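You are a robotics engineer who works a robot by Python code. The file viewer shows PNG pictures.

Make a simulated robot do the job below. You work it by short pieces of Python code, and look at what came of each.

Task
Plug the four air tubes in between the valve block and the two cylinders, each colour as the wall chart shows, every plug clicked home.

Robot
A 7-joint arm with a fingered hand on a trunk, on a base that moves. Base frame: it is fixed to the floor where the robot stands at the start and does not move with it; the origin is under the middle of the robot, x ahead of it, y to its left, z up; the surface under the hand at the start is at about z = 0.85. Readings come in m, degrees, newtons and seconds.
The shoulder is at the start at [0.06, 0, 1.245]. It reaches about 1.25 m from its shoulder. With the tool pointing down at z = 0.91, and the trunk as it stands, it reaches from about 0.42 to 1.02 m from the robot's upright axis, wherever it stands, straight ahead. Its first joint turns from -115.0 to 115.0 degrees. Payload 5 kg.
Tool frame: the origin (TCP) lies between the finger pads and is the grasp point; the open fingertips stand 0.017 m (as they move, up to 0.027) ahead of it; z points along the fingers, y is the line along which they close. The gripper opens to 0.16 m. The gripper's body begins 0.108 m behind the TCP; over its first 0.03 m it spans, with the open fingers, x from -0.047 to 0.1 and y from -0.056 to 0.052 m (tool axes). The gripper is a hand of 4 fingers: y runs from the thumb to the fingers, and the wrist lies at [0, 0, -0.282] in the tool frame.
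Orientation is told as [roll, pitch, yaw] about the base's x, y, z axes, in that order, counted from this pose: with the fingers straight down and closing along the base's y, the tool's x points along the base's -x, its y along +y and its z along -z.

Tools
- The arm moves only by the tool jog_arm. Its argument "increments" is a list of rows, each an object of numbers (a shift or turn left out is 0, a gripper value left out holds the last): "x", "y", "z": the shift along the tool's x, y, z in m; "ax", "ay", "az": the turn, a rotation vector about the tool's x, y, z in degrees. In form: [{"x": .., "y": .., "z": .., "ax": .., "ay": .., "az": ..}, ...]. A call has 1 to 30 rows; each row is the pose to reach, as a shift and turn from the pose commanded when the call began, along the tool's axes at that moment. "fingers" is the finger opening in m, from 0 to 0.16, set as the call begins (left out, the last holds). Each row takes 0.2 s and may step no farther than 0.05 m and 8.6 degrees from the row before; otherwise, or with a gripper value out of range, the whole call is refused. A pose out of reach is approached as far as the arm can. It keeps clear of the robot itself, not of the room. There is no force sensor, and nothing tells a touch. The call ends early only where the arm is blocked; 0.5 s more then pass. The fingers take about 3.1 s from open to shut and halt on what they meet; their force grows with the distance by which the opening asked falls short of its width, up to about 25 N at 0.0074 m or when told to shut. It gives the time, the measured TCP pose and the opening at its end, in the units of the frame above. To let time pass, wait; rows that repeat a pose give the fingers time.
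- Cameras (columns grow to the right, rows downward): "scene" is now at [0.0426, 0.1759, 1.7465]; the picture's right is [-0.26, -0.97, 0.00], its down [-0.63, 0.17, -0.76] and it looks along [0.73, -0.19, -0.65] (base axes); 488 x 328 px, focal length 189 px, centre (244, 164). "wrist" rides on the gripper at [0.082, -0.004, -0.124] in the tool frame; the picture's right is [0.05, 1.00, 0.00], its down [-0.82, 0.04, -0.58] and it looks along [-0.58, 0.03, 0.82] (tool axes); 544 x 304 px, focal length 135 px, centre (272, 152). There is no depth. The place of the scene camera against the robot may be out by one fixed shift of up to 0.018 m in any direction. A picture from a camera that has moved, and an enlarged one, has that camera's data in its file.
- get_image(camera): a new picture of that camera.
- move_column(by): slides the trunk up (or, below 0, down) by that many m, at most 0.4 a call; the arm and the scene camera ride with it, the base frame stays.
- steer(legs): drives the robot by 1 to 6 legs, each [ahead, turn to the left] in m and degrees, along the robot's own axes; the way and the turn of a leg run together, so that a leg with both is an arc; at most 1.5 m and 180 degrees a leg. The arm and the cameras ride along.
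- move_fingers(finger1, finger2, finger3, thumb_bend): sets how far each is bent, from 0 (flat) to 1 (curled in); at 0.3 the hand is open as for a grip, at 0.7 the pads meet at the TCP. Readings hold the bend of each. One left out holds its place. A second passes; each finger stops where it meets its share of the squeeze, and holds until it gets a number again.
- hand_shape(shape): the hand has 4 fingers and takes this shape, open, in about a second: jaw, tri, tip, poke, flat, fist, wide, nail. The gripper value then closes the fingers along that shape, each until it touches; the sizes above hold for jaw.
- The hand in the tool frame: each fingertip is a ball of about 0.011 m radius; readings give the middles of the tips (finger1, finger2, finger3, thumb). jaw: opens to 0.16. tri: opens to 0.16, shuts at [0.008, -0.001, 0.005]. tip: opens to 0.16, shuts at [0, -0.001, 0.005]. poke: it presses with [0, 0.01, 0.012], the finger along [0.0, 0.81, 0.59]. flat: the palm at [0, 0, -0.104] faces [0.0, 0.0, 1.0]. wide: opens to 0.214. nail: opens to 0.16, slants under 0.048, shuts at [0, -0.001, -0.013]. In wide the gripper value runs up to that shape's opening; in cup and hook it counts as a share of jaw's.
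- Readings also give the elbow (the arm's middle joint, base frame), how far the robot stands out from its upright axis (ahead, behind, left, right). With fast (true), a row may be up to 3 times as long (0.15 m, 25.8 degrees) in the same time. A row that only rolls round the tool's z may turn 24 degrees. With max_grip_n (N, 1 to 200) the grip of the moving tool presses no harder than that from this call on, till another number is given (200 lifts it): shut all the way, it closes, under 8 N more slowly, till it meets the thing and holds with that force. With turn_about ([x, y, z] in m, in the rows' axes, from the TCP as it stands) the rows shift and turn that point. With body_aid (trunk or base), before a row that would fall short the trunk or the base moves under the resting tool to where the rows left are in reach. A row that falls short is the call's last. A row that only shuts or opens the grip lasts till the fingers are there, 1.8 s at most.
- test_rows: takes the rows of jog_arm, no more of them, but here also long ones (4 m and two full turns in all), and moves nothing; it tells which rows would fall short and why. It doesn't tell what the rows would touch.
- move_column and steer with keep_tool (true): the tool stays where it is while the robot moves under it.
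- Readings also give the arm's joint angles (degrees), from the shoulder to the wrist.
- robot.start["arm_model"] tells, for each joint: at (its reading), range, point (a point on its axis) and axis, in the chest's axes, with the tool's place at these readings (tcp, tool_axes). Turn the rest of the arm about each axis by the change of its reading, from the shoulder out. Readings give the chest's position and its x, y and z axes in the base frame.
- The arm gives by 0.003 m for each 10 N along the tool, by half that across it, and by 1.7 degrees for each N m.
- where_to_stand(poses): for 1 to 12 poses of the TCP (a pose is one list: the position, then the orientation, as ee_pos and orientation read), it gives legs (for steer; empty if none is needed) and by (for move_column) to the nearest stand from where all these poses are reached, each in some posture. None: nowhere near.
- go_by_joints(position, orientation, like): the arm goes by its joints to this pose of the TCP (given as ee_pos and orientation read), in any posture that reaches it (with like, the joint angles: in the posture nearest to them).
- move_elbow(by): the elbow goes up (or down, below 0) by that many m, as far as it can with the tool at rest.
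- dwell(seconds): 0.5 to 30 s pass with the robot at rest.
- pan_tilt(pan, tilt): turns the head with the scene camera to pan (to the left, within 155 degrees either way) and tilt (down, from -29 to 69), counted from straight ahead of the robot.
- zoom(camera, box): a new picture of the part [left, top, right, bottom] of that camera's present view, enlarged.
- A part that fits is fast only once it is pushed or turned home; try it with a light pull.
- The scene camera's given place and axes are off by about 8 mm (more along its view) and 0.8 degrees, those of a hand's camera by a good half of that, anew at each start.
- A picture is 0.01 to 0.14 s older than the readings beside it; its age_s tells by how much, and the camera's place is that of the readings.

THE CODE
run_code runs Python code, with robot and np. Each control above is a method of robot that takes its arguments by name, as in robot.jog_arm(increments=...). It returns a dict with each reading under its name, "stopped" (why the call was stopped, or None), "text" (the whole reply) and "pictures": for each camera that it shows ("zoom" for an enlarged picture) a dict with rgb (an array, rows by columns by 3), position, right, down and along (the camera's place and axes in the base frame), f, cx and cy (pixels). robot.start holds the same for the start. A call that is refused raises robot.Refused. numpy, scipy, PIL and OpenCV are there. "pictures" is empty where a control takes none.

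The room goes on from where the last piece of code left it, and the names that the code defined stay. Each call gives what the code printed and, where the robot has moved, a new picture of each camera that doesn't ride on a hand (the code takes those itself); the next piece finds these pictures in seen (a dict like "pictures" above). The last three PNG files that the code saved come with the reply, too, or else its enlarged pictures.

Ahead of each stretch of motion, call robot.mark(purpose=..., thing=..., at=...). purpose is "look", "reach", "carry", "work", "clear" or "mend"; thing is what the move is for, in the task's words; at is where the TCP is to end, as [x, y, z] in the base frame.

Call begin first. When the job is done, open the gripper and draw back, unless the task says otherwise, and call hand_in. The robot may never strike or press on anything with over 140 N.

Request:
begin()

```text
The code runs in /workdir/runs/start0.
time_s: 0.0
ee_pos: [0.6086, -0.2118, 1.1534]
orientation: [0.1, 0.0, 0.0]
width: 0.1598
shape: jaw
bend: [0.3, 0.3, 0.3, 0.3]
fingertips: [[0.0295, 0.0902, 0.0074], [0.0006, 0.0901, 0.0064], [-0.0295, 0.0903, 0.007], [-0.0001, -0.0923, 0.0042]]
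joint angles: [43.2, 21.7, 26.8, 110.6, -12.4, 50.5, -100.1]
elbow: [0.234, -0.1359, 1.697]
trunk travel left (down, up): [-0.6, 0.39]
robot x, y, heading: [0.0005, 0.0007, 0.2]
stands out: [0.669, 0.31, 0.35, 0.35]
chest position: [-0.0001, 0.0004, 1.2447]
chest axes: [[1.0, 0.0, -0.0001], [0.0, 1.0, 0.0], [0.0001, 0.0, 1.0]]
head pan, tilt: [-14.9, 40.7]
at 0 s; pictures: scene
```

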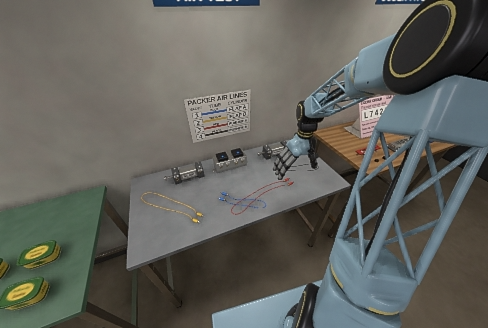

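```python
from PIL import Image
print(robot.start.keys())
print(robot.start['arm_model'])
def save(p,name,s=1):
    im=Image.fromarray(p['rgb'])
    if s!=1: im=im.resize((int(im.width*s),int(im.height*s)),Image.LANCZOS)
    im.save(name)
z1=robot.zoom(camera='scene',box=[175,85,265,145])
z2=robot.zoom(camera='scene',box=[130,135,250,235])
z3=robot.zoom(camera='scene',box=[210,120,330,220])
for z in (z1,z2,z3):
    p=z['pictures']['zoom'];print(p['rgb'].shape,{k:v for k,v in p.items() if k!='rgb'})
```

```text
dict_keys(['stopped', 'text', 'time_s', 'ee_pos', 'orientation', 'width', 'shape', 'bend', 'fingertips', 'joint angles', 'elbow', 'trunk travel left (down, up)', 'robot x, y, heading', 'stands out', 'chest position', 'chest axes', 'head pan, tilt', 'pictures', 'arm_model'])
{'at': [43.21, 21.71, 26.81, 110.61, -12.42, 50.49, -100.1], 'range': [[-112.0, 112.0], [-18.0, 155.0], [-147.0, 147.0], [2.0, 147.0], [-164.0, 164.0], [-115.0, 115.0], [-172.0, 172.0]], 'point': [[0.0599, 0.0, -0.0999], [0.0599, 0.0, 0.0001], [0.1003, -0.0379, 0.1392], [0.2339, -0.1367, 0.4496], [0.3707, -0.1704, 0.3884], [0.6088, -0.2126, 0.1891], [0.6089, -0.2125, 0.1191]], 'axis': [[0.0001, 0.0, -1.0], [0.6847, 0.7288, 0.0], [0.2695, -0.2532, 0.9291], [0.3057, 0.9374, 0.1668], [0.7599, -0.1346, -0.636], [0.1751, 0.9845, 0.0009], [0.0004, 0.0008, -1.0]], 'slides': [False, False, False, False, False, False, False], 'tcp': [0.6089, -0.2124, -0.0926], 'tool_axes': [[-1.0, -0.0002, -0.0004], [-0.0002, 1.0, 0.0008], [0.0004, 0.0008, -1.0]]}
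(328, 488, 3) {'position': array([0.0426, 0.1759, 1.7465]), 'right': array([-0.257 , -0.9664,  0.    ]), 'down': array([-0.6307,  0.1677, -0.7576]), 'along': array([ 0.7322, -0.1947, -0.6527]), 'f': 1022.9, 'cx': 374.1, 'cy': 429.7, 'age_s': 0.039}
(328, 488, 3) {'position': array([0.0426, 0.1759, 1.7465]), 'right': array([-0.257 , -0.9664,  0.    ]), 'down': array([-0.6307,  0.1677, -0.7576]), 'along': array([ 0.7322, -0.1947, -0.6527]), 'f': 618.8, 'cx': 421.1, 'cy': 95.1, 'age_s': 0.039}
(328, 488, 3) {'position': array([0.0426, 0.1759, 1.7465]), 'right': array([-0.257 , -0.9664,  0.    ]), 'down': array([-0.6307,  0.1677, -0.7576]), 'along': array([ 0.7322, -0.1947, -0.6527]), 'f': 618.8, 'cx': 158.7, 'cy': 144.3, 'age_s': 0.039}
at 0 s; pictures: 002_zoom.png, 003_zoom.png, 004_zoom.png
```

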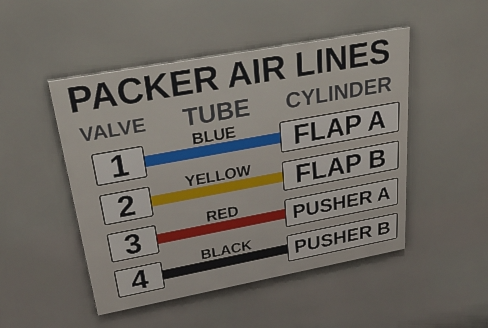

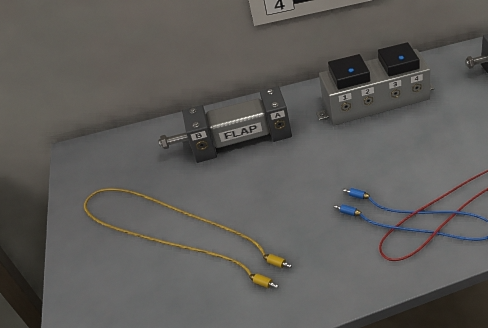

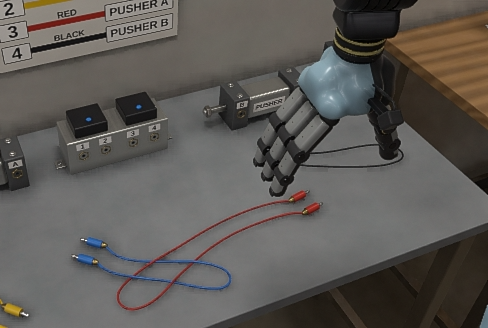

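```python
def Z(box,cam='scene',name=None,s=2):
    p=robot.zoom(camera=cam,box=box)['pictures']['zoom']
    if name: save(p,name,s)
    return p
pv=Z([205,140,255,174],name='a.png')
pf=Z([162,155,212,189],name='b.png')
w=robot.get_image(camera='wrist')['pictures']['wrist']; save(w,'c.png',2)
print({k:v for k,v in w.items() if k!='rgb'})
```

```text
{'position': array([ 0.5285, -0.217 ,  1.2759]), 'right': array([-5.010e-02,  9.988e-01,  9.000e-04]), 'down': array([0.8152, 0.0404, 0.5778]), 'along': array([ 0.577 ,  0.0296, -0.8162]), 'f': 134.6, 'cx': 272.0, 'cy': 152.0, 'age_s': 0.024}
at 0 s; pictures: a.png, b.png, c.png
```

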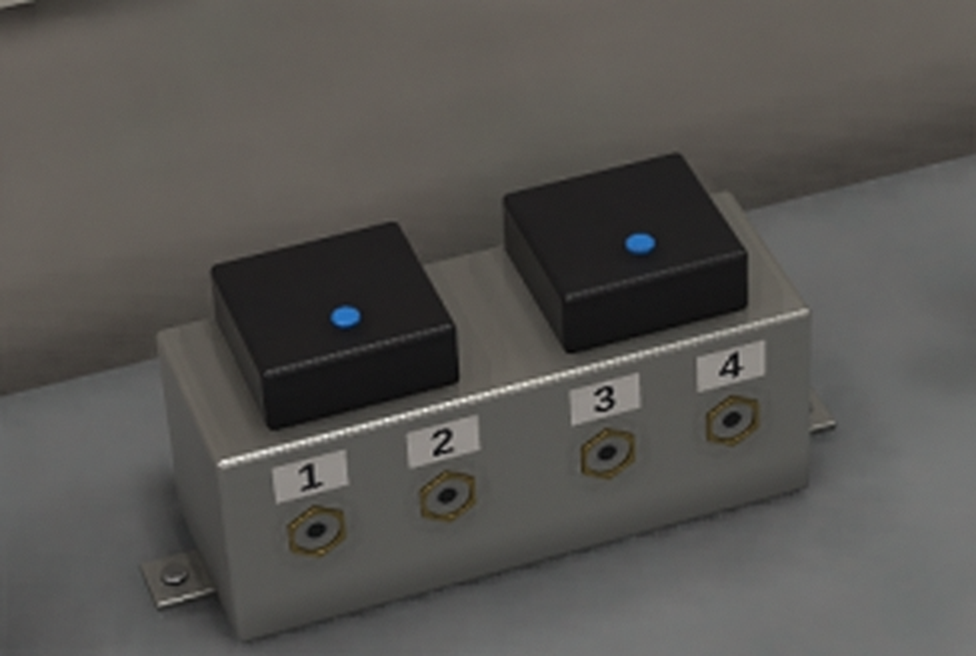

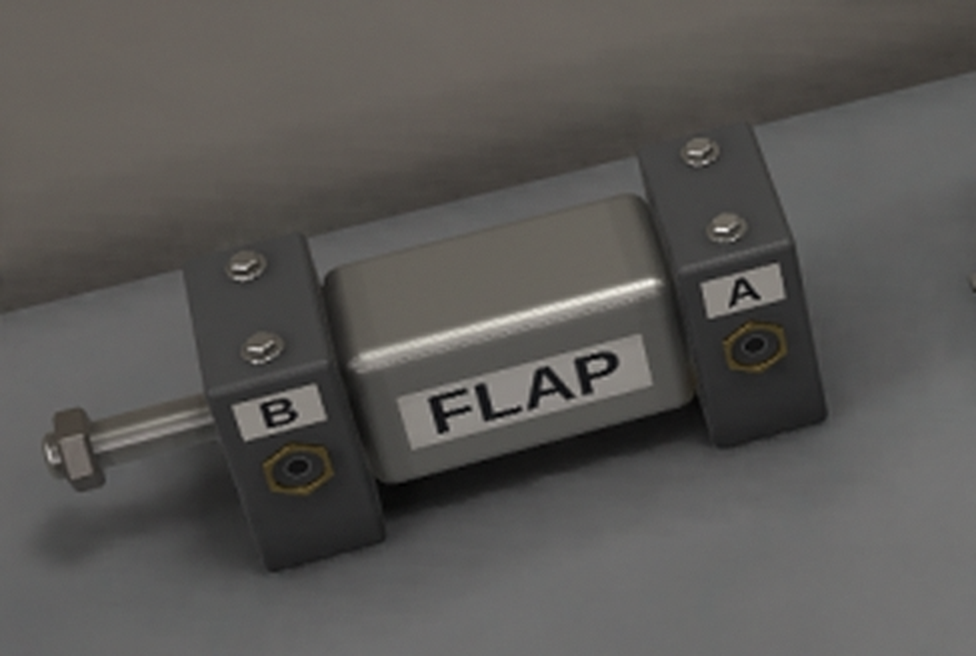

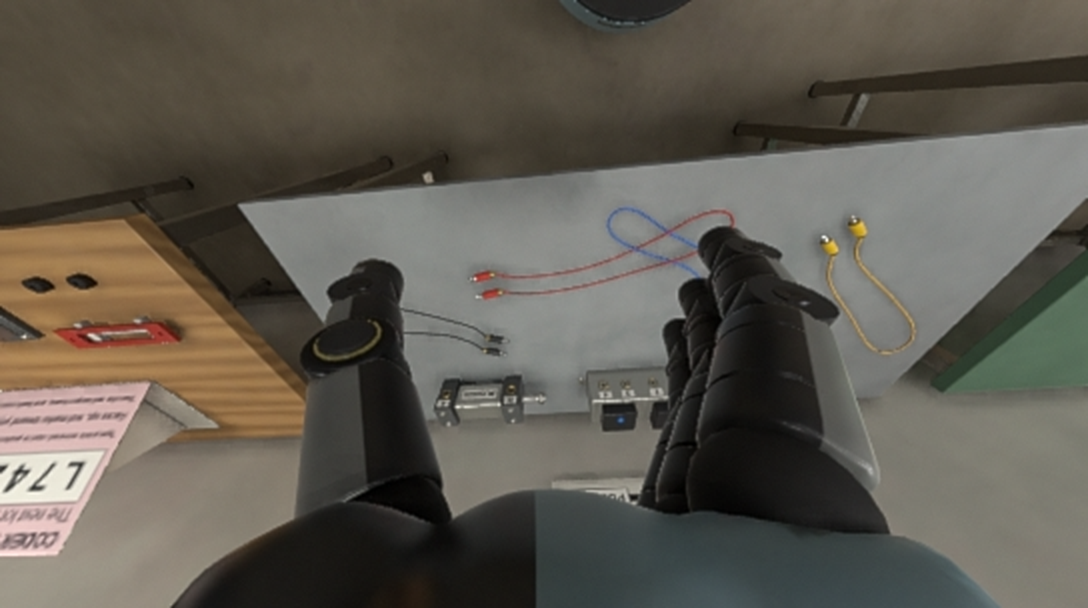

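```python
pb=Z([212,186,242,206],name='a.png')
py=Z([182,206,212,226],name='b.png')
pr=Z([272,172,302,192],name='c.png')
```

```text
at 0 s; pictures: a.png, b.png, c.png
```

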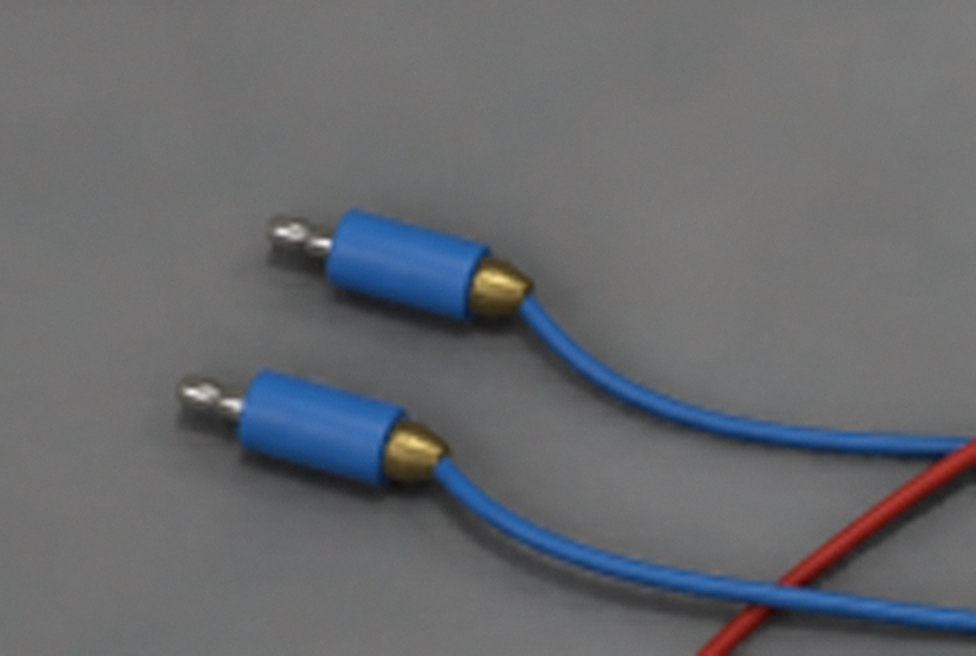

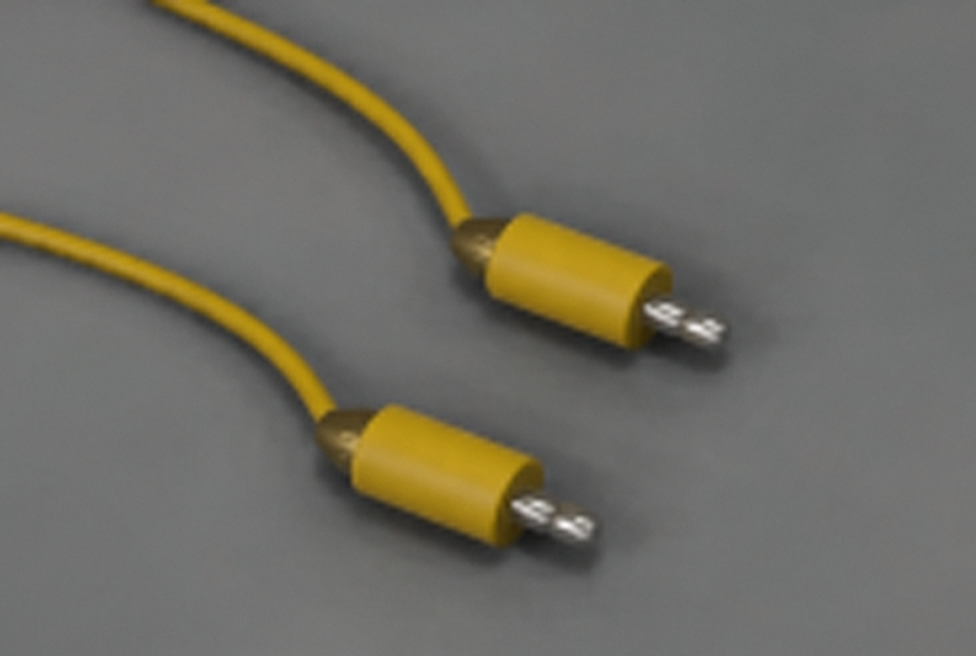

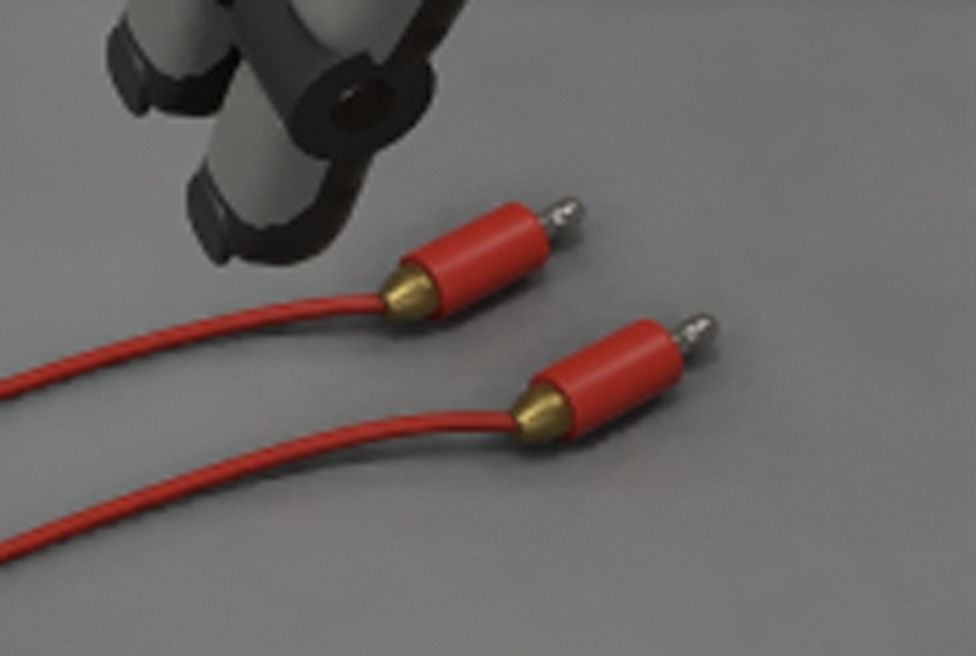

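```python
wa=Z([200,125,290,185],'wrist',name='a.png')
wb=Z([205,172,345,222],'wrist',name='b.png')
wc=Z([290,90,470,190],'wrist',name='c.png')
for p in (wa,wb,wc): print(p['rgb'].shape,p['f'],p['cx'],p['cy'])
```

```text
(304, 544, 3) 681.8 408.8 136.8
(304, 544, 3) 522.9 260.3 -22.9
(304, 544, 3) 406.7 -54.4 188.3
at 0 s; pictures: a.png, b.png, c.png
```

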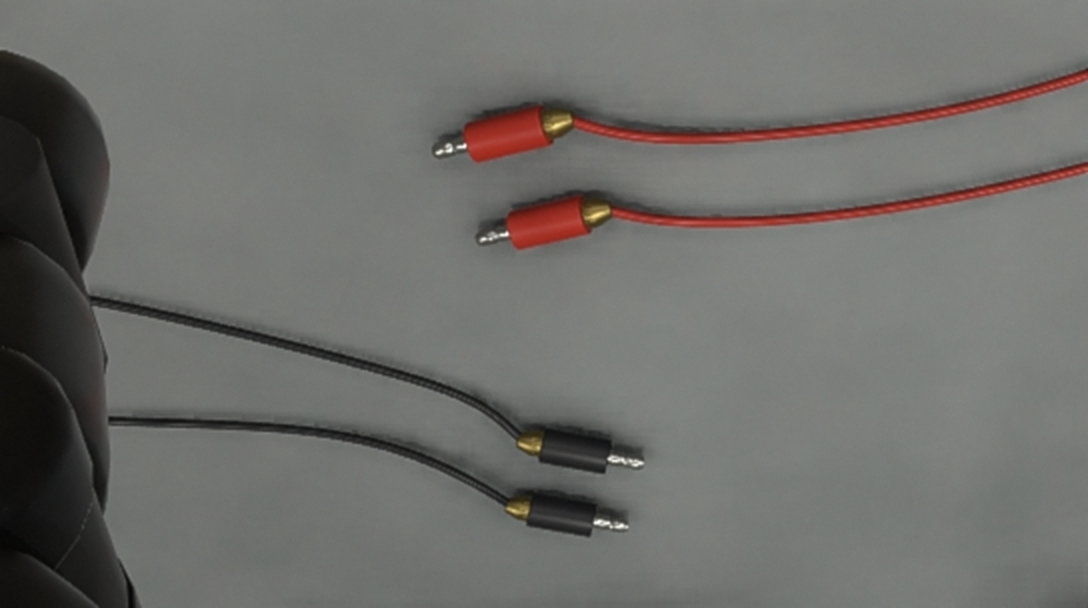

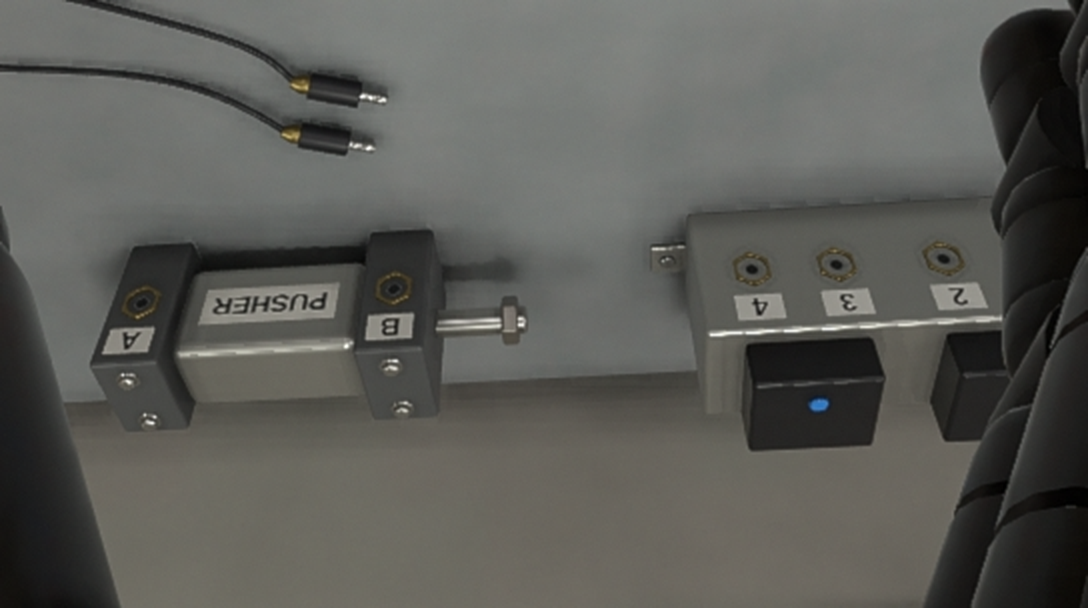

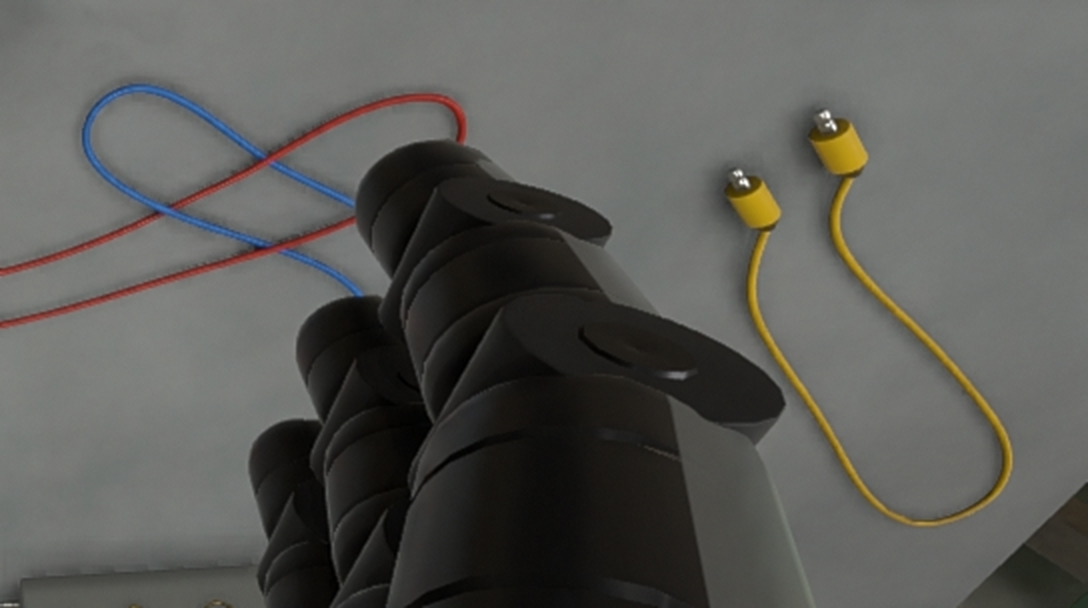

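```python
np.set_printoptions(precision=4,suppress=True,linewidth=150)
def ray(p,u,v,s=2):
    u=u/s; v=v/s
    d=np.array(p['along'])+np.array(p['right'])*(u-p['cx'])/p['f']+np.array(p['down'])*(v-p['cy'])/p['f']
    return np.array(p['position']),d/np.linalg.norm(d)
def onz(p,u,v,z,s=2):
    o,d=ray(p,u,v,s); return o+d*(z-o[2])/d[2]
def tri(rs):
    A=np.zeros((3,3));b=np.zeros(3)
    for o,d in rs:
        M=np.eye(3)-np.outer(d,d);A+=M;b+=M@o
    x=np.linalg.solve(A,b)
    return x,[float(np.linalg.norm(np.cross(x-o,d))) for o,d in rs]
def proj(p,X,s=2):
    v=np.array(X)-p['position']; z=v@p['along']
    return np.array([p['cx']+p['f']*(v@p['right'])/z,p['cy']+p['f']*(v@p['down'])/z])*s
print('v2',tri([ray(pv,447,495),ray(wb,943,258)]))
print('v3',tri([ray(pv,607,453),ray(wb,836,264)]))
print('v4',tri([ray(pv,732,420),ray(wb,752,269)]))
print('red far tip',tri([ray(pr,583,205),ray(wa,476,240)]))
print('red far tail',tri([ray(pr,383,303),ray(wa,611,212)]))
print('red near tip',tri([ray(pr,718,322),ray(wa,432,152)]))
print('red near tail',tri([ray(pr,513,421),ray(wa,573,121)]))
print('yel far tip',tri([ray(py,724,335),ray(wc,735,172)]))
print('yel near tip',tri([ray(py,594,530),ray(wc,822,112)]))
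print('valve corner bottom R',tri([ray(pv,808,487),ray(wb,688,215)]))
print('valve corner top R',tri([ray(pv,808,311),ray(wb,705,333)]))
pc=Z([222,190,272,222],name='a.png')
pp=Z([255,138,305,172],name='b.png')
```

```text
v2 (array([0.9849, 0.0366, 0.9098]), [0.005095279241672105, 0.005095279241672177])
v3 (array([ 0.9905, -0.0217,  0.9116]), [0.005052322762837196, 0.005052322762837203])
v4 (array([ 0.9939, -0.0678,  0.914 ]), [0.005040633773463601, 0.005040633773463351])
red far tip (array([ 0.7758, -0.3145,  0.9126]), [0.0016580070881187922, 0.00165800708811875])
red far tail (array([ 0.7711, -0.2725,  0.9007]), [0.0012370858112198274, 0.0012370858112197845])
red near tip (array([ 0.7449, -0.3271,  0.9086]), [0.003218246003394504, 0.0032182460033946896])
red near tail (array([ 0.738 , -0.2839,  0.8992]), [0.002116516654739883, 0.0021165166547398883])
yel far tip (array([0.6648, 0.2314, 0.8682]), [0.0005392085919933834, 0.0005392085919935525])
yel near tip (array([0.6329, 0.2558, 0.8676]), [0.0009262277710561368, 0.0009262277710562762])
valve corner bottom R (array([ 0.9966, -0.097 ,  0.8745]), [0.0044512147776845454, 0.00445121477768464])
valve corner top R (array([ 1.0035, -0.0976,  0.9489]), [0.005642501000553031, 0.0056425010005527595])
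at 0 s; pictures: a.png, b.png
```

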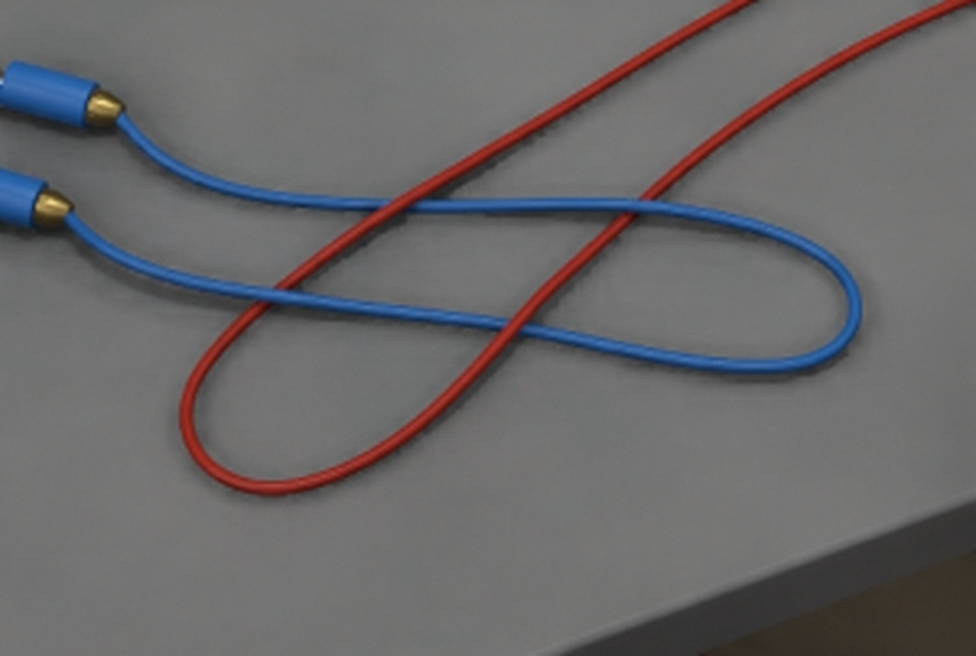

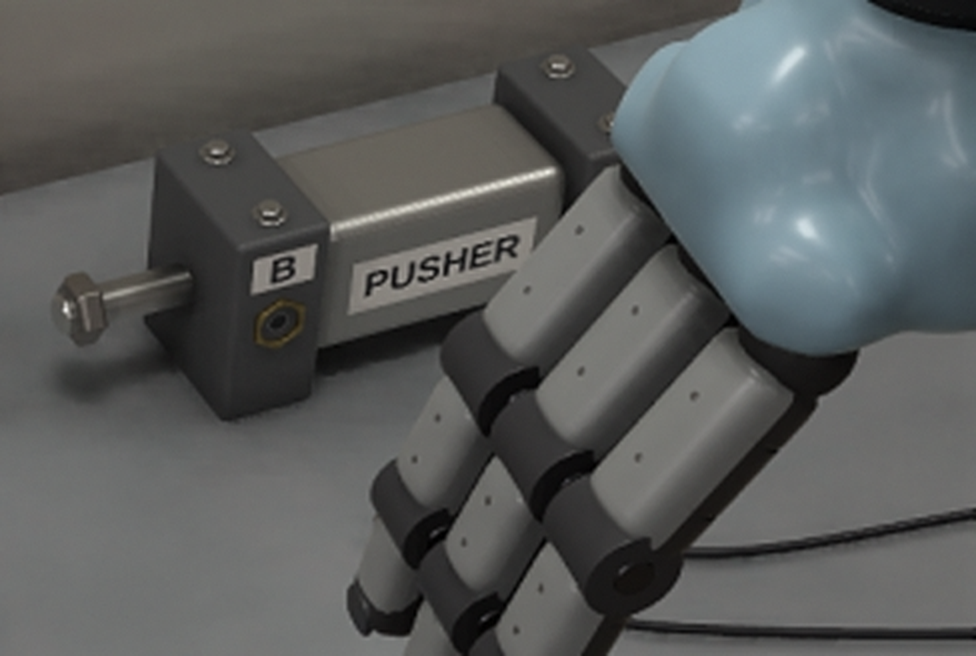

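```python
def plug(name,p,tip,tail,bf,bb,z=0.8595):
    T=onz(p,*tip,z);L=onz(p,*tail,z);F=onz(p,*bf,z);B=onz(p,*bb,z)
    d=T-L
    print(name,'mid',(F+B)/2,'yaw %.1f'%np.degrees(np.arctan2(d[1],d[0])),'len %.4f body %.4f pin %.4f'%(np.linalg.norm(d),np.linalg.norm(F-B),np.linalg.norm(T-F)))
    return (F+B)/2
a=plug('blue far',pb,(270,228),(530,294),(340,246),(478,282))
b=plug('blue near',pb,(180,388),(447,458),(250,407),(395,446));print(np.linalg.norm(a-b))
a=plug('yel far',py,(724,335),(455,238),(648,307),(505,256))
b=plug('yel near',py,(594,530),(318,430),(518,502),(372,448));print(np.linalg.norm(a-b))
a=plug('red far',pr,(583,205),(385,304),(530,230),(420,288))
b=plug('red near',pr,(718,322),(513,422),(662,348),(552,408));print(np.linalg.norm(a-b))
a=plug('red far w',wa,(476,240),(611,212),(510,231),(586,216))
b=plug('red near w',wa,(432,152),(573,121),(467,143),(546,126));print(np.linalg.norm(a-b))
a=plug('blk far w',wa,(629,526),(506,507),(592,519),(528,510))
b=plug('blk near w',wa,(644,463),(517,441),(608,456),(541,446));print(np.linalg.norm(a-b))
print('dia',np.linalg.norm(onz(wa,503,111,.8595)-onz(wa,513,156,.8595)), np.linalg.norm(onz(py,590,237,.8595)-onz(py,560,322,.8595)))
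for n,p,pts in [('valve',pv,[(240,641),(808,487)]),('flap',pf,[(270,571),(385,540),(718,448),(828,420)]),('push',pp,[(222,420),(308,397)]),('push w',wb,[(134,247),(195,244),(372,233),(432,230)]),('valve w',wb,[(688,215),(990,198)])]:
    print(n,[onz(p,*q,0.85) for q in pts])
s0=robot.start['pictures']['scene']
print([onz(s0,*q,0.85,1) for q in [(127,268),(350,185),(131,178)]])
print([onz(w,*q,0.85) for q in [(238,204),(1080,124)]])
```

```text
blue far mid [0.798  0.0976 0.8595] yaw 57.4 len 0.0533 body 0.0283 pin 0.0145
blue near mid [0.7637 0.1201 0.8595] yaw 57.3 len 0.0535 body 0.0291 pin 0.0142
0.0410174283039347
yel far mid [0.6889 0.2556 0.8595] yaw -126.3 len 0.0533 body 0.0283 pin 0.0150
yel near mid [0.6563 0.28   0.8595] yaw -125.8 len 0.0532 body 0.0283 pin 0.0145
0.04071918014475763
red far mid [ 0.8118 -0.318   0.8595] yaw -72.9 len 0.0537 body 0.0304 pin 0.0143
red near mid [ 0.7742 -0.3295  0.8595] yaw -74.2 len 0.0540 body 0.0301 pin 0.0147
0.03933573003157502
red far w mid [ 0.8054 -0.3012  0.8595] yaw -73.6 len 0.0521 body 0.0292 pin 0.0136
red near w mid [ 0.7689 -0.3133  0.8595] yaw -73.5 len 0.0524 body 0.0292 pin 0.0134
0.03846937712653161
blk far w mid [ 0.9543 -0.3055  0.8595] yaw 80.3 len 0.0527 body 0.0273 pin 0.0161
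blk near w mid [ 0.9173 -0.2974  0.8595] yaw 79.4 len 0.0526 body 0.0276 pin 0.0151
0.03795940336421258
dia 0.01795967574523966 0.017197673351340724
valve [array([1.0017, 0.1123, 0.85  ]), array([ 1.0302, -0.106 ,  0.85  ])]
flap [array([0.9647, 0.3874, 0.85  ]), array([0.9694, 0.35  , 0.85  ]), array([0.9849, 0.2376, 0.85  ]), array([0.989 , 0.1993, 0.85  ])]
push [array([ 1.0524, -0.2645,  0.85  ]), array([ 1.0571, -0.3017,  0.85  ])]
push w [array([ 1.0643, -0.4306,  0.85  ]), array([ 1.0596, -0.3923,  0.85  ]), array([ 1.0439, -0.2823,  0.85  ]), array([ 1.0393, -0.2455,  0.85  ])]
valve w [array([ 1.018 , -0.0905,  0.85  ]), array([0.9941, 0.0877, 0.85  ])]
[array([0.4982, 0.5922, 0.85  ]), array([ 0.6723, -0.6986,  0.85  ]), array([1.104 , 0.6773, 0.85  ])]
[array([ 0.6652, -0.6796,  0.85  ]), array([0.5044, 0.4893, 0.85  ])]
at 0 s; pictures: none, as the robot has not moved
```

```python
from scipy.spatial.transform import Rotation as Rot, Slerp
R0=np.diag([-1.,1,-1])
def Rof(o): return Rot.from_euler('xyz',o,degrees=True).as_matrix()@R0
def ori(R): return Rot.from_matrix(R@R0.T).as_euler('xyz',degrees=True)
def Rpl(yaw,th,roll=0): return Rof([0,0,yaw])@R0@Rot.from_euler('x',roll,degrees=True).as_matrix()@Rot.from_euler('y',-th,degrees=True).as_matrix()@R0
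print(Rpl(0,30))
cur=robot.start
def row(P,R,P0,R0_):
    d=R0_.T@(np.array(P)-P0); a=Rot.from_matrix(R0_.T@R).as_rotvec(degrees=True)
    return dict(x=float(d[0]),y=float(d[1]),z=float(d[2]),ax=float(a[0]),ay=float(a[1]),az=float(a[2]))
P0=np.array(cur['ee_pos']);Rc=Rof(cur['orientation'])
poses={'blue':([.78,.11,.862],57),'yel':([.67,.27,.862],-126),'red':([.79,-.31,.862],-73),'blk':([.935,-.30,.862],80),
'FB':([.95,.37,.89],7.6),'FA':([.97,.215,.89],7.6),'V1':([.99,.085,.89],7.6),'V4':([1.0,-.06,.89],7.6),'PB':([1.03,-.27,.89],7.6),'PA':([1.05,-.41,.89],7.6)}
for th in (15,25):
  print('th',th)
  for k,(P,y) in poses.items():
    r=robot.test_rows(increments=[row(np.array(P)+[0,0,.1],Rpl(y,th),P0,Rc),row(P,Rpl(y,th),P0,Rc)])
    print(k,r['text'][:300])
  print(robot.where_to_stand(poses=[list(P)+list(ori(Rpl(y,th))) for P,y in poses.values()])['text'])
```

```text
[[-0.866  0.     0.5  ]
 [ 0.     1.     0.   ]
 [-0.5    0.    -0.866]]
th 15
blue every row is in reach
fingertips at the last pose, as now bent (base frame): [[0.69, 0.135, 0.846], [0.706, 0.16, 0.854], [0.722, 0.184, 0.862], [0.858, 0.06, 0.857]]
yel every row is in reach
fingertips at the last pose, as now bent (base frame): [[0.759, 0.238, 0.846], [0.742, 0.215, 0.854], [0.725, 0.191, 0.862], [0.595, 0.322, 0.857]]
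red every row is in reach
fingertips at the last pose, as now bent (base frame): [[0.869, -0.259, 0.846], [0.877, -0.286, 0.854], [0.886, -0.314, 0.862], [0.703, -0.339, 0.857]]
blk would fall short: row 1, 2 (row 1: joint 7 at its end (1 is at the shoulder); short by 0.005 m and 1.0 degrees; another posture of the arm reaches the last pose; with body_aid the robot looks for a place from which the rows are in reach)
fingertips at the last pose, as now bent (base frame): [[0.842
FB every row is in reach
fingertips at the last pose, as now bent (base frame): [[0.912, 0.455, 0.874], [0.94, 0.459, 0.882], [0.969, 0.462, 0.889], [0.964, 0.278, 0.885]]
FA every row is in reach
fingertips at the last pose, as now bent (base frame): [[0.932, 0.3, 0.874], [0.96, 0.304, 0.882], [0.989, 0.307, 0.89], [0.984, 0.123, 0.885]]
V1 every row is in reach
fingertips at the last pose, as now bent (base frame): [[0.952, 0.17, 0.874], [0.98, 0.174, 0.882], [1.009, 0.177, 0.89], [1.004, -0.007, 0.885]]
V4 every row is in reach
fingertips at the last pose, as now bent (base frame): [[0.962, 0.025, 0.874], [0.99, 0.029, 0.882], [1.019, 0.032, 0.89], [1.014, -0.152, 0.885]]
PB every row is in reach
fingertips at the last pose, as now bent (base frame): [[0.992, -0.185, 0.874], [1.02, -0.181, 0.882], [1.049, -0.178, 0.89], [1.044, -0.362, 0.885]]
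PA would fall short: row 1, 2 (row 1: the arm is stretched; short by 0.056 m and 2.0 degrees; no clear posture reaches the last pose from here; it does with the base 0.2 m ahead and 0.0 to the left; it does with the tool turned by [-17.0, -24.0, -5.0] degrees about the base axes; with body_aid the robo
legs: [[0.0, -18.4], [0.2372, 0.0], [0.0, 18.4]]
by: 0.0
th 25
blue every row is in reach
fingertips at the last pose, as now bent (base frame): [[0.692, 0.138, 0.842], [0.707, 0.161, 0.854], [0.721, 0.183, 0.867], [0.859, 0.06, 0.857]]
yel every row is in reach
fingertips at the last pose, as now bent (base frame): [[0.757, 0.236, 0.842], [0.742, 0.214, 0.854], [0.726, 0.192, 0.867], [0.595, 0.322, 0.857]]
red every row is in reach
fingertips at the last pose, as now bent (base frame): [[0.87, -0.261, 0.842], [0.877, -0.287, 0.855], [0.885, -0.313, 0.867], [0.703, -0.339, 0.857]]
blk would fall short: row 1, 2 (row 1: joint 7 at its end (1 is at the shoulder); short by 0.016 m and 3.0 degrees; another posture of the arm reaches the last pose; with body_aid the robot looks for a place from which the rows are in reach)
fingertips at the last pose, as now bent (base frame): [[0.843
FB every row is in reach
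fingertips at the last pose, as now bent (base frame): [[0.914, 0.455, 0.869], [0.941, 0.459, 0.882], [0.968, 0.462, 0.895], [0.964, 0.278, 0.885]]
FA every row is in reach
fingertips at the last pose, as now bent (base frame): [[0.934, 0.3, 0.87], [0.961, 0.304, 0.882], [0.988, 0.307, 0.895], [0.984, 0.123, 0.885]]
V1 every row is in reach
fingertips at the last pose, as now bent (base frame): [[0.955, 0.17, 0.87], [0.981, 0.174, 0.882], [1.008, 0.177, 0.895], [1.004, -0.007, 0.885]]
V4 every row is in reach
fingertips at the last pose, as now bent (base frame): [[0.965, 0.025, 0.87], [0.991, 0.029, 0.882], [1.018, 0.032, 0.895], [1.014, -0.152, 0.885]]
PB every row is in reach
fingertips at the last pose, as now bent (base frame): [[0.995, -0.185, 0.87], [1.022, -0.181, 0.883], [1.048, -0.178, 0.895], [1.044, -0.362, 0.886]]
PA would fall short: row 1, 2 (row 1: the arm is stretched; short by 0.01 m and 0.0 degrees; no clear posture reaches the last pose from here; it does with the base 0.1 m ahead and 0.0 to the left; it does with the tool turned by [-16.0, -24.0, -9.0] degrees about the base axes; with body_aid the robot
legs: [[0.0, -18.4], [0.2372, 0.0], [0.0, 18.4]]
by: 0.0
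at 0 s; pictures: scene
```

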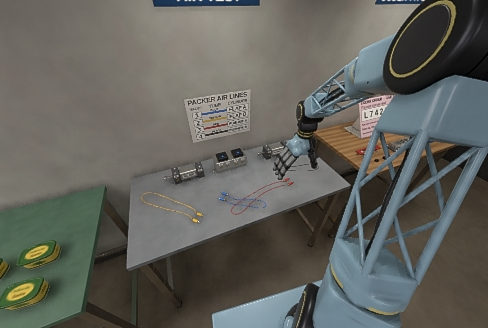

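```python
import cv2,time,pickle
SZ={'wrist':(544,304),'scene':(488,328)}
def mosaic(cam,box,S=6):
    W,H=SZ[cam]; base=robot.get_image(camera=cam)['pictures'][cam]
    l,t,r,b=box; l=max(0,l);t=max(0,t);r=min(W,r);b=min(H,b)
    tw,th=W/S,H/S
    out=np.zeros((int(round((b-t)*S)),int(round((r-l)*S)),3),np.uint8)
    F=base['f']*S; CX=(base['cx']-l)*S; CY=(base['cy']-t)*S
    nx=int(np.ceil((r-l-2)/(tw-2)));ny=int(np.ceil((b-t-2)/(th-2)))
    for j in range(ny):
        for i in range(nx):
            x0=min(l+i*(tw-2),W-tw);y0=min(t+j*(th-2),H-th)
            p=robot.zoom(camera=cam,box=[x0,y0,x0+tw,y0+th])['pictures']['zoom']
            k=F/p['f']
            M=np.array([[k,0,CX-k*p['cx']+0.5*k-0.5],[0,k,CY-k*p['cy']+0.5*k-0.5]])
            im=cv2.warpAffine(p['rgb'],M,(out.shape[1],out.shape[0]),flags=cv2.INTER_CUBIC)
            m=np.zeros(p['rgb'].shape[:2],np.uint8);m[3:-3,3:-3]=1
            m=cv2.warpAffine(m,M,(out.shape[1],out.shape[0]),flags=cv2.INTER_NEAREST)>0
            out[m]=im[m]
    q=dict(base);q.update(rgb=out,f=F,cx=CX,cy=CY,cam=cam,full=base['rgb'],ee=np.array(cur['ee_pos']),ori=np.array(cur['orientation']),tips=np.array(cur['fingertips']))
    return q
t=time.time()
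V={}
p=robot.zoom(camera='wrist',box=[100,100,100+544/6,100+304/6])['pictures']['zoom'];print(p['f'],p['cx'],p['cy'],time.time()-t)
V['w0']=mosaic('wrist',[200,95,470,222]);print(time.time()-t)
V['s0']=mosaic('scene',[135,138,325,230]);print(time.time()-t)
save(V['w0'],'a.png');save(V['s0'],'b.png')
```

```text
806.8 1031.4 311.8 0.9599201679229736
10.881110668182373
15.250344514846802
at 0 s; pictures: a.png, b.png
```

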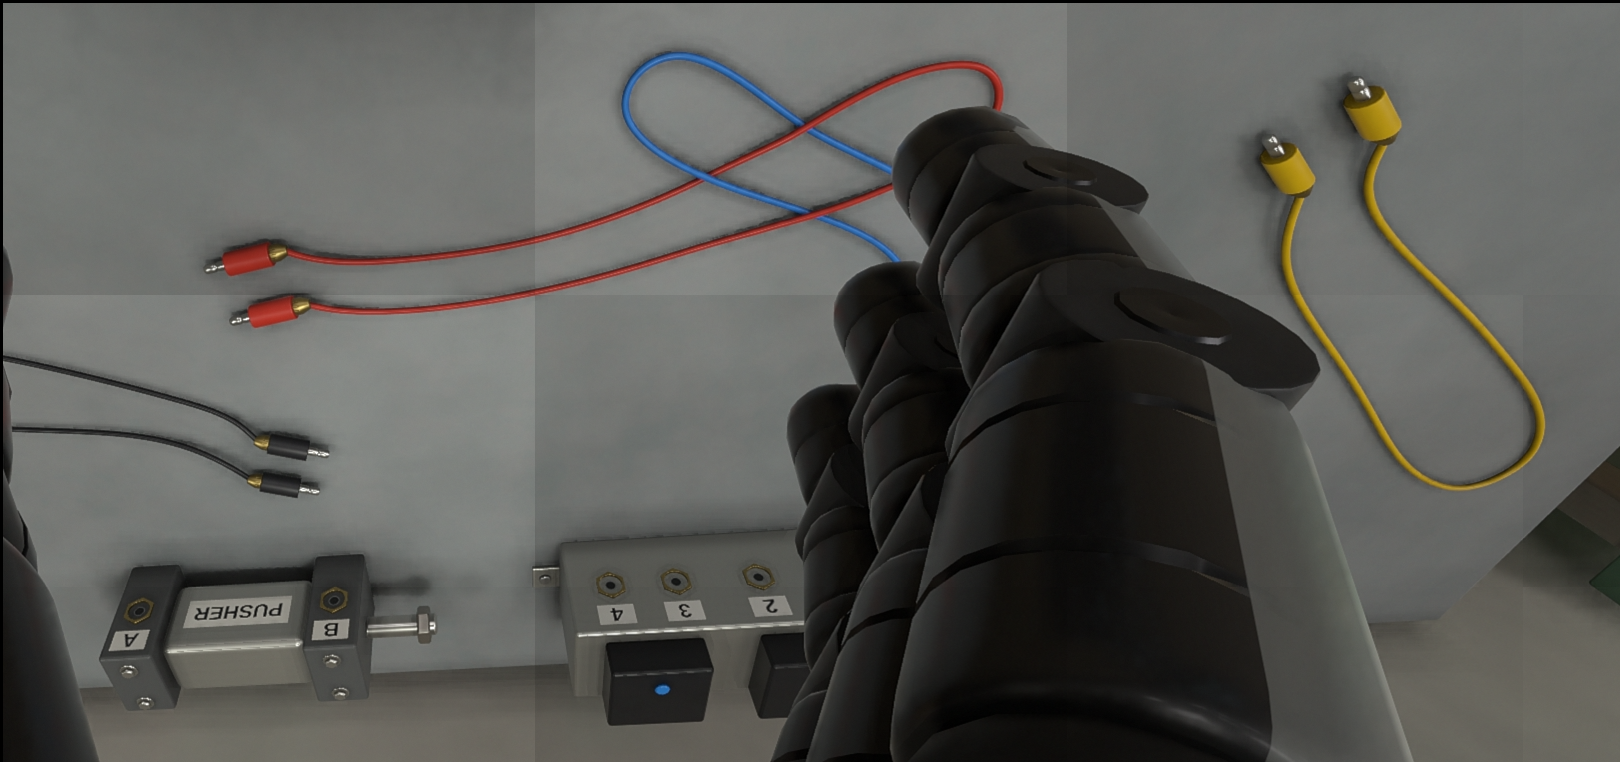

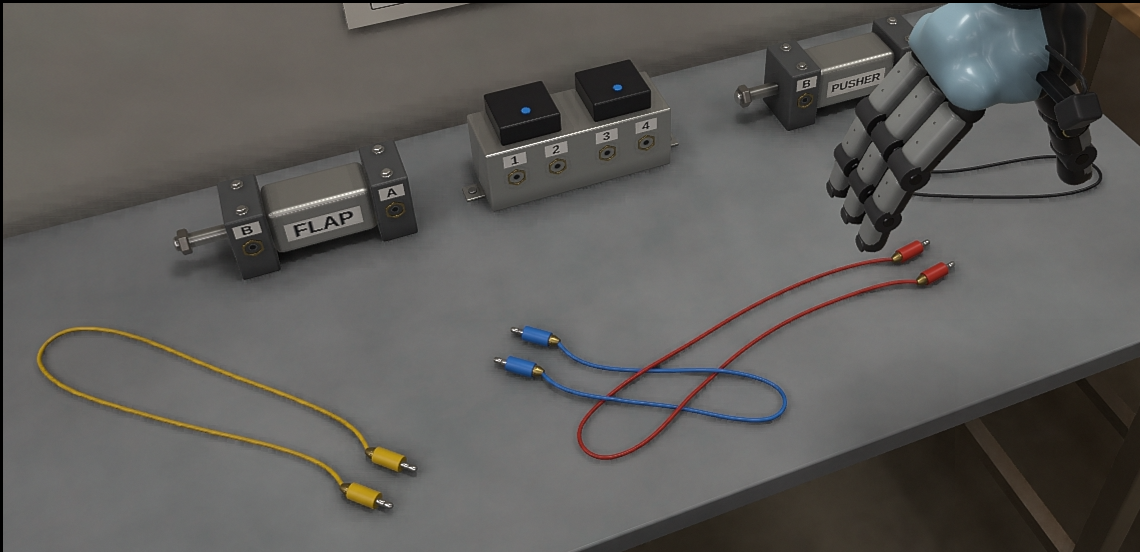

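```python
for z in (0.2,0.3,0.4,0.5): print(z,onz(s0,212,314,z,1),onz(s0,305,285,z,1))
print('legs',onz(s0,180,305,0,1),onz(s0,310,245,0,1))
for dx in (0.1,0.15):
  print(dx)
  for k in ('PA','yel','blk'):
    P,y=poses[k];P=np.array(P)-[dx,0,0]
    r=robot.test_rows(increments=[row(P+[0,0,.1],Rpl(y,15),P0,Rc),row(P,Rpl(y,15),P0,Rc)])
    print(k,r['text'].split('\n')[0])
Z([120,200,360,328],name='a.png')
```

```text
0.2 [0.3808 0.3022 0.2   ] [ 0.375  -0.3669  0.2   ]
0.3 [0.3589 0.294  0.3   ] [ 0.3535 -0.3318  0.3   ]
0.4 [0.3371 0.2859 0.4   ] [ 0.332  -0.2967  0.4   ]
0.5 [0.3152 0.2777 0.5   ] [ 0.3105 -0.2616  0.5   ]
legs [0.5414 0.5461 0.    ] [ 0.7062 -0.6469  0.    ]
0.1
PA every row is in reach
yel every row is in reach
blk every row is in reach
0.15
PA every row is in reach
yel every row is in reach
blk every row is in reach
at 0 s; pictures: scene, a.png
```

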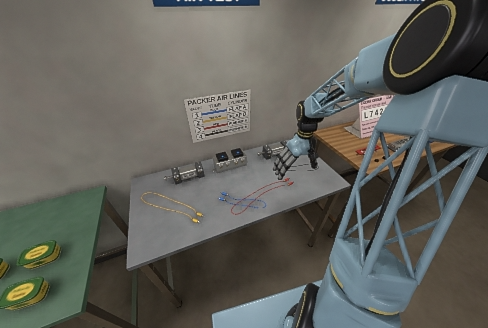

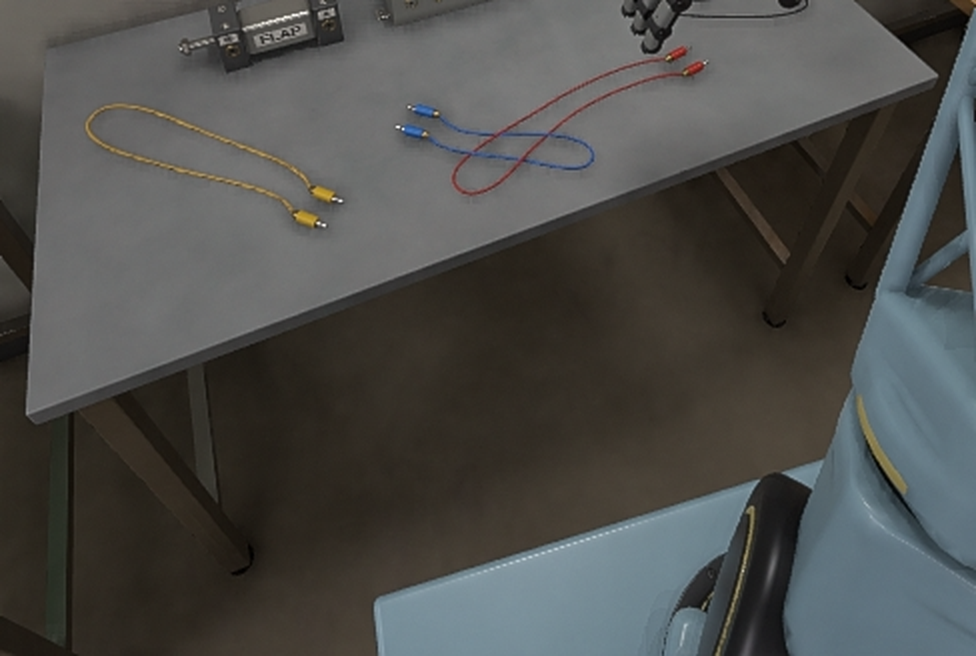

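```python
robot.mark(purpose='reach',thing='air tube plugs',at=[0.74,-0.21,1.153])
cur=robot.steer(legs=[[0.13,0]]);print(cur['text'])
cur=robot.hand_shape(shape='tip');print(cur['text'])
V['w1']=mosaic('wrist',[170,60,470,215])
V['s1']=mosaic('scene',[115,120,365,260])
save(V['w1'],'a.png');save(V['s1'],'b.png')
Image.fromarray(V['w1']['full']).resize((1088,608),Image.LANCZOS).save('c.png')
```

```text
time_s: 1.3
ee_pos: [0.7383, -0.2127, 1.1523]
orientation: [0.0, 0.0, 0.0]
width: 0.1598
shape: jaw
bend: [0.3, 0.3, 0.3, 0.3]
fingertips: [[0.0295, 0.0902, 0.0074], [0.0006, 0.0901, 0.0064], [-0.0295, 0.0903, 0.007], [-0.0001, -0.0923, 0.0042]]
joint angles: [43.2, 21.7, 26.8, 110.6, -12.4, 50.6, -100.1]
elbow: [0.3644, -0.1353, 1.6953]
trunk travel left (down, up): [-0.6, 0.39]
robot x, y, heading: [0.1304, 0.0006, -0.2]
stands out: [0.668, 0.31, 0.35, 0.35]
chest position: [0.13, -0.0009, 1.2448]
chest axes: [[1.0, 0.0, 0.0006], [0.0, 1.0, 0.0], [-0.0006, 0.0, 1.0]]
head pan, tilt: [-14.9, 40.7]
time_s: 2.2
ee_pos: [0.7405, -0.2119, 1.1533]
orientation: [0.1, 0.0, 0.0]
width: 0.1598
shape: tip
bend: [0.02, 0.3, 0.02, 0.27]
fingertips: [[0.0306, 0.122, -0.0128], [0.0006, 0.0901, 0.0064], [-0.0301, 0.1228, -0.0128], [0.0001, -0.0932, 0.0044]]
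joint angles: [43.2, 21.7, 26.8, 110.6, -12.4, 50.5, -100.1]
elbow: [0.3644, -0.1353, 1.6953]
trunk travel left (down, up): [-0.6, 0.39]
robot x, y, heading: [0.1303, 0.0006, -0.2]
stands out: [0.669, 0.31, 0.35, 0.35]
chest position: [0.1306, 0.0006, 1.2444]
chest axes: [[1.0, 0.0, -0.0001], [0.0, 1.0, 0.0], [0.0001, 0.0, 1.0]]
head pan, tilt: [-14.9, 40.7]
at 2 s; pictures: scene, a.png, b.png, c.png
```

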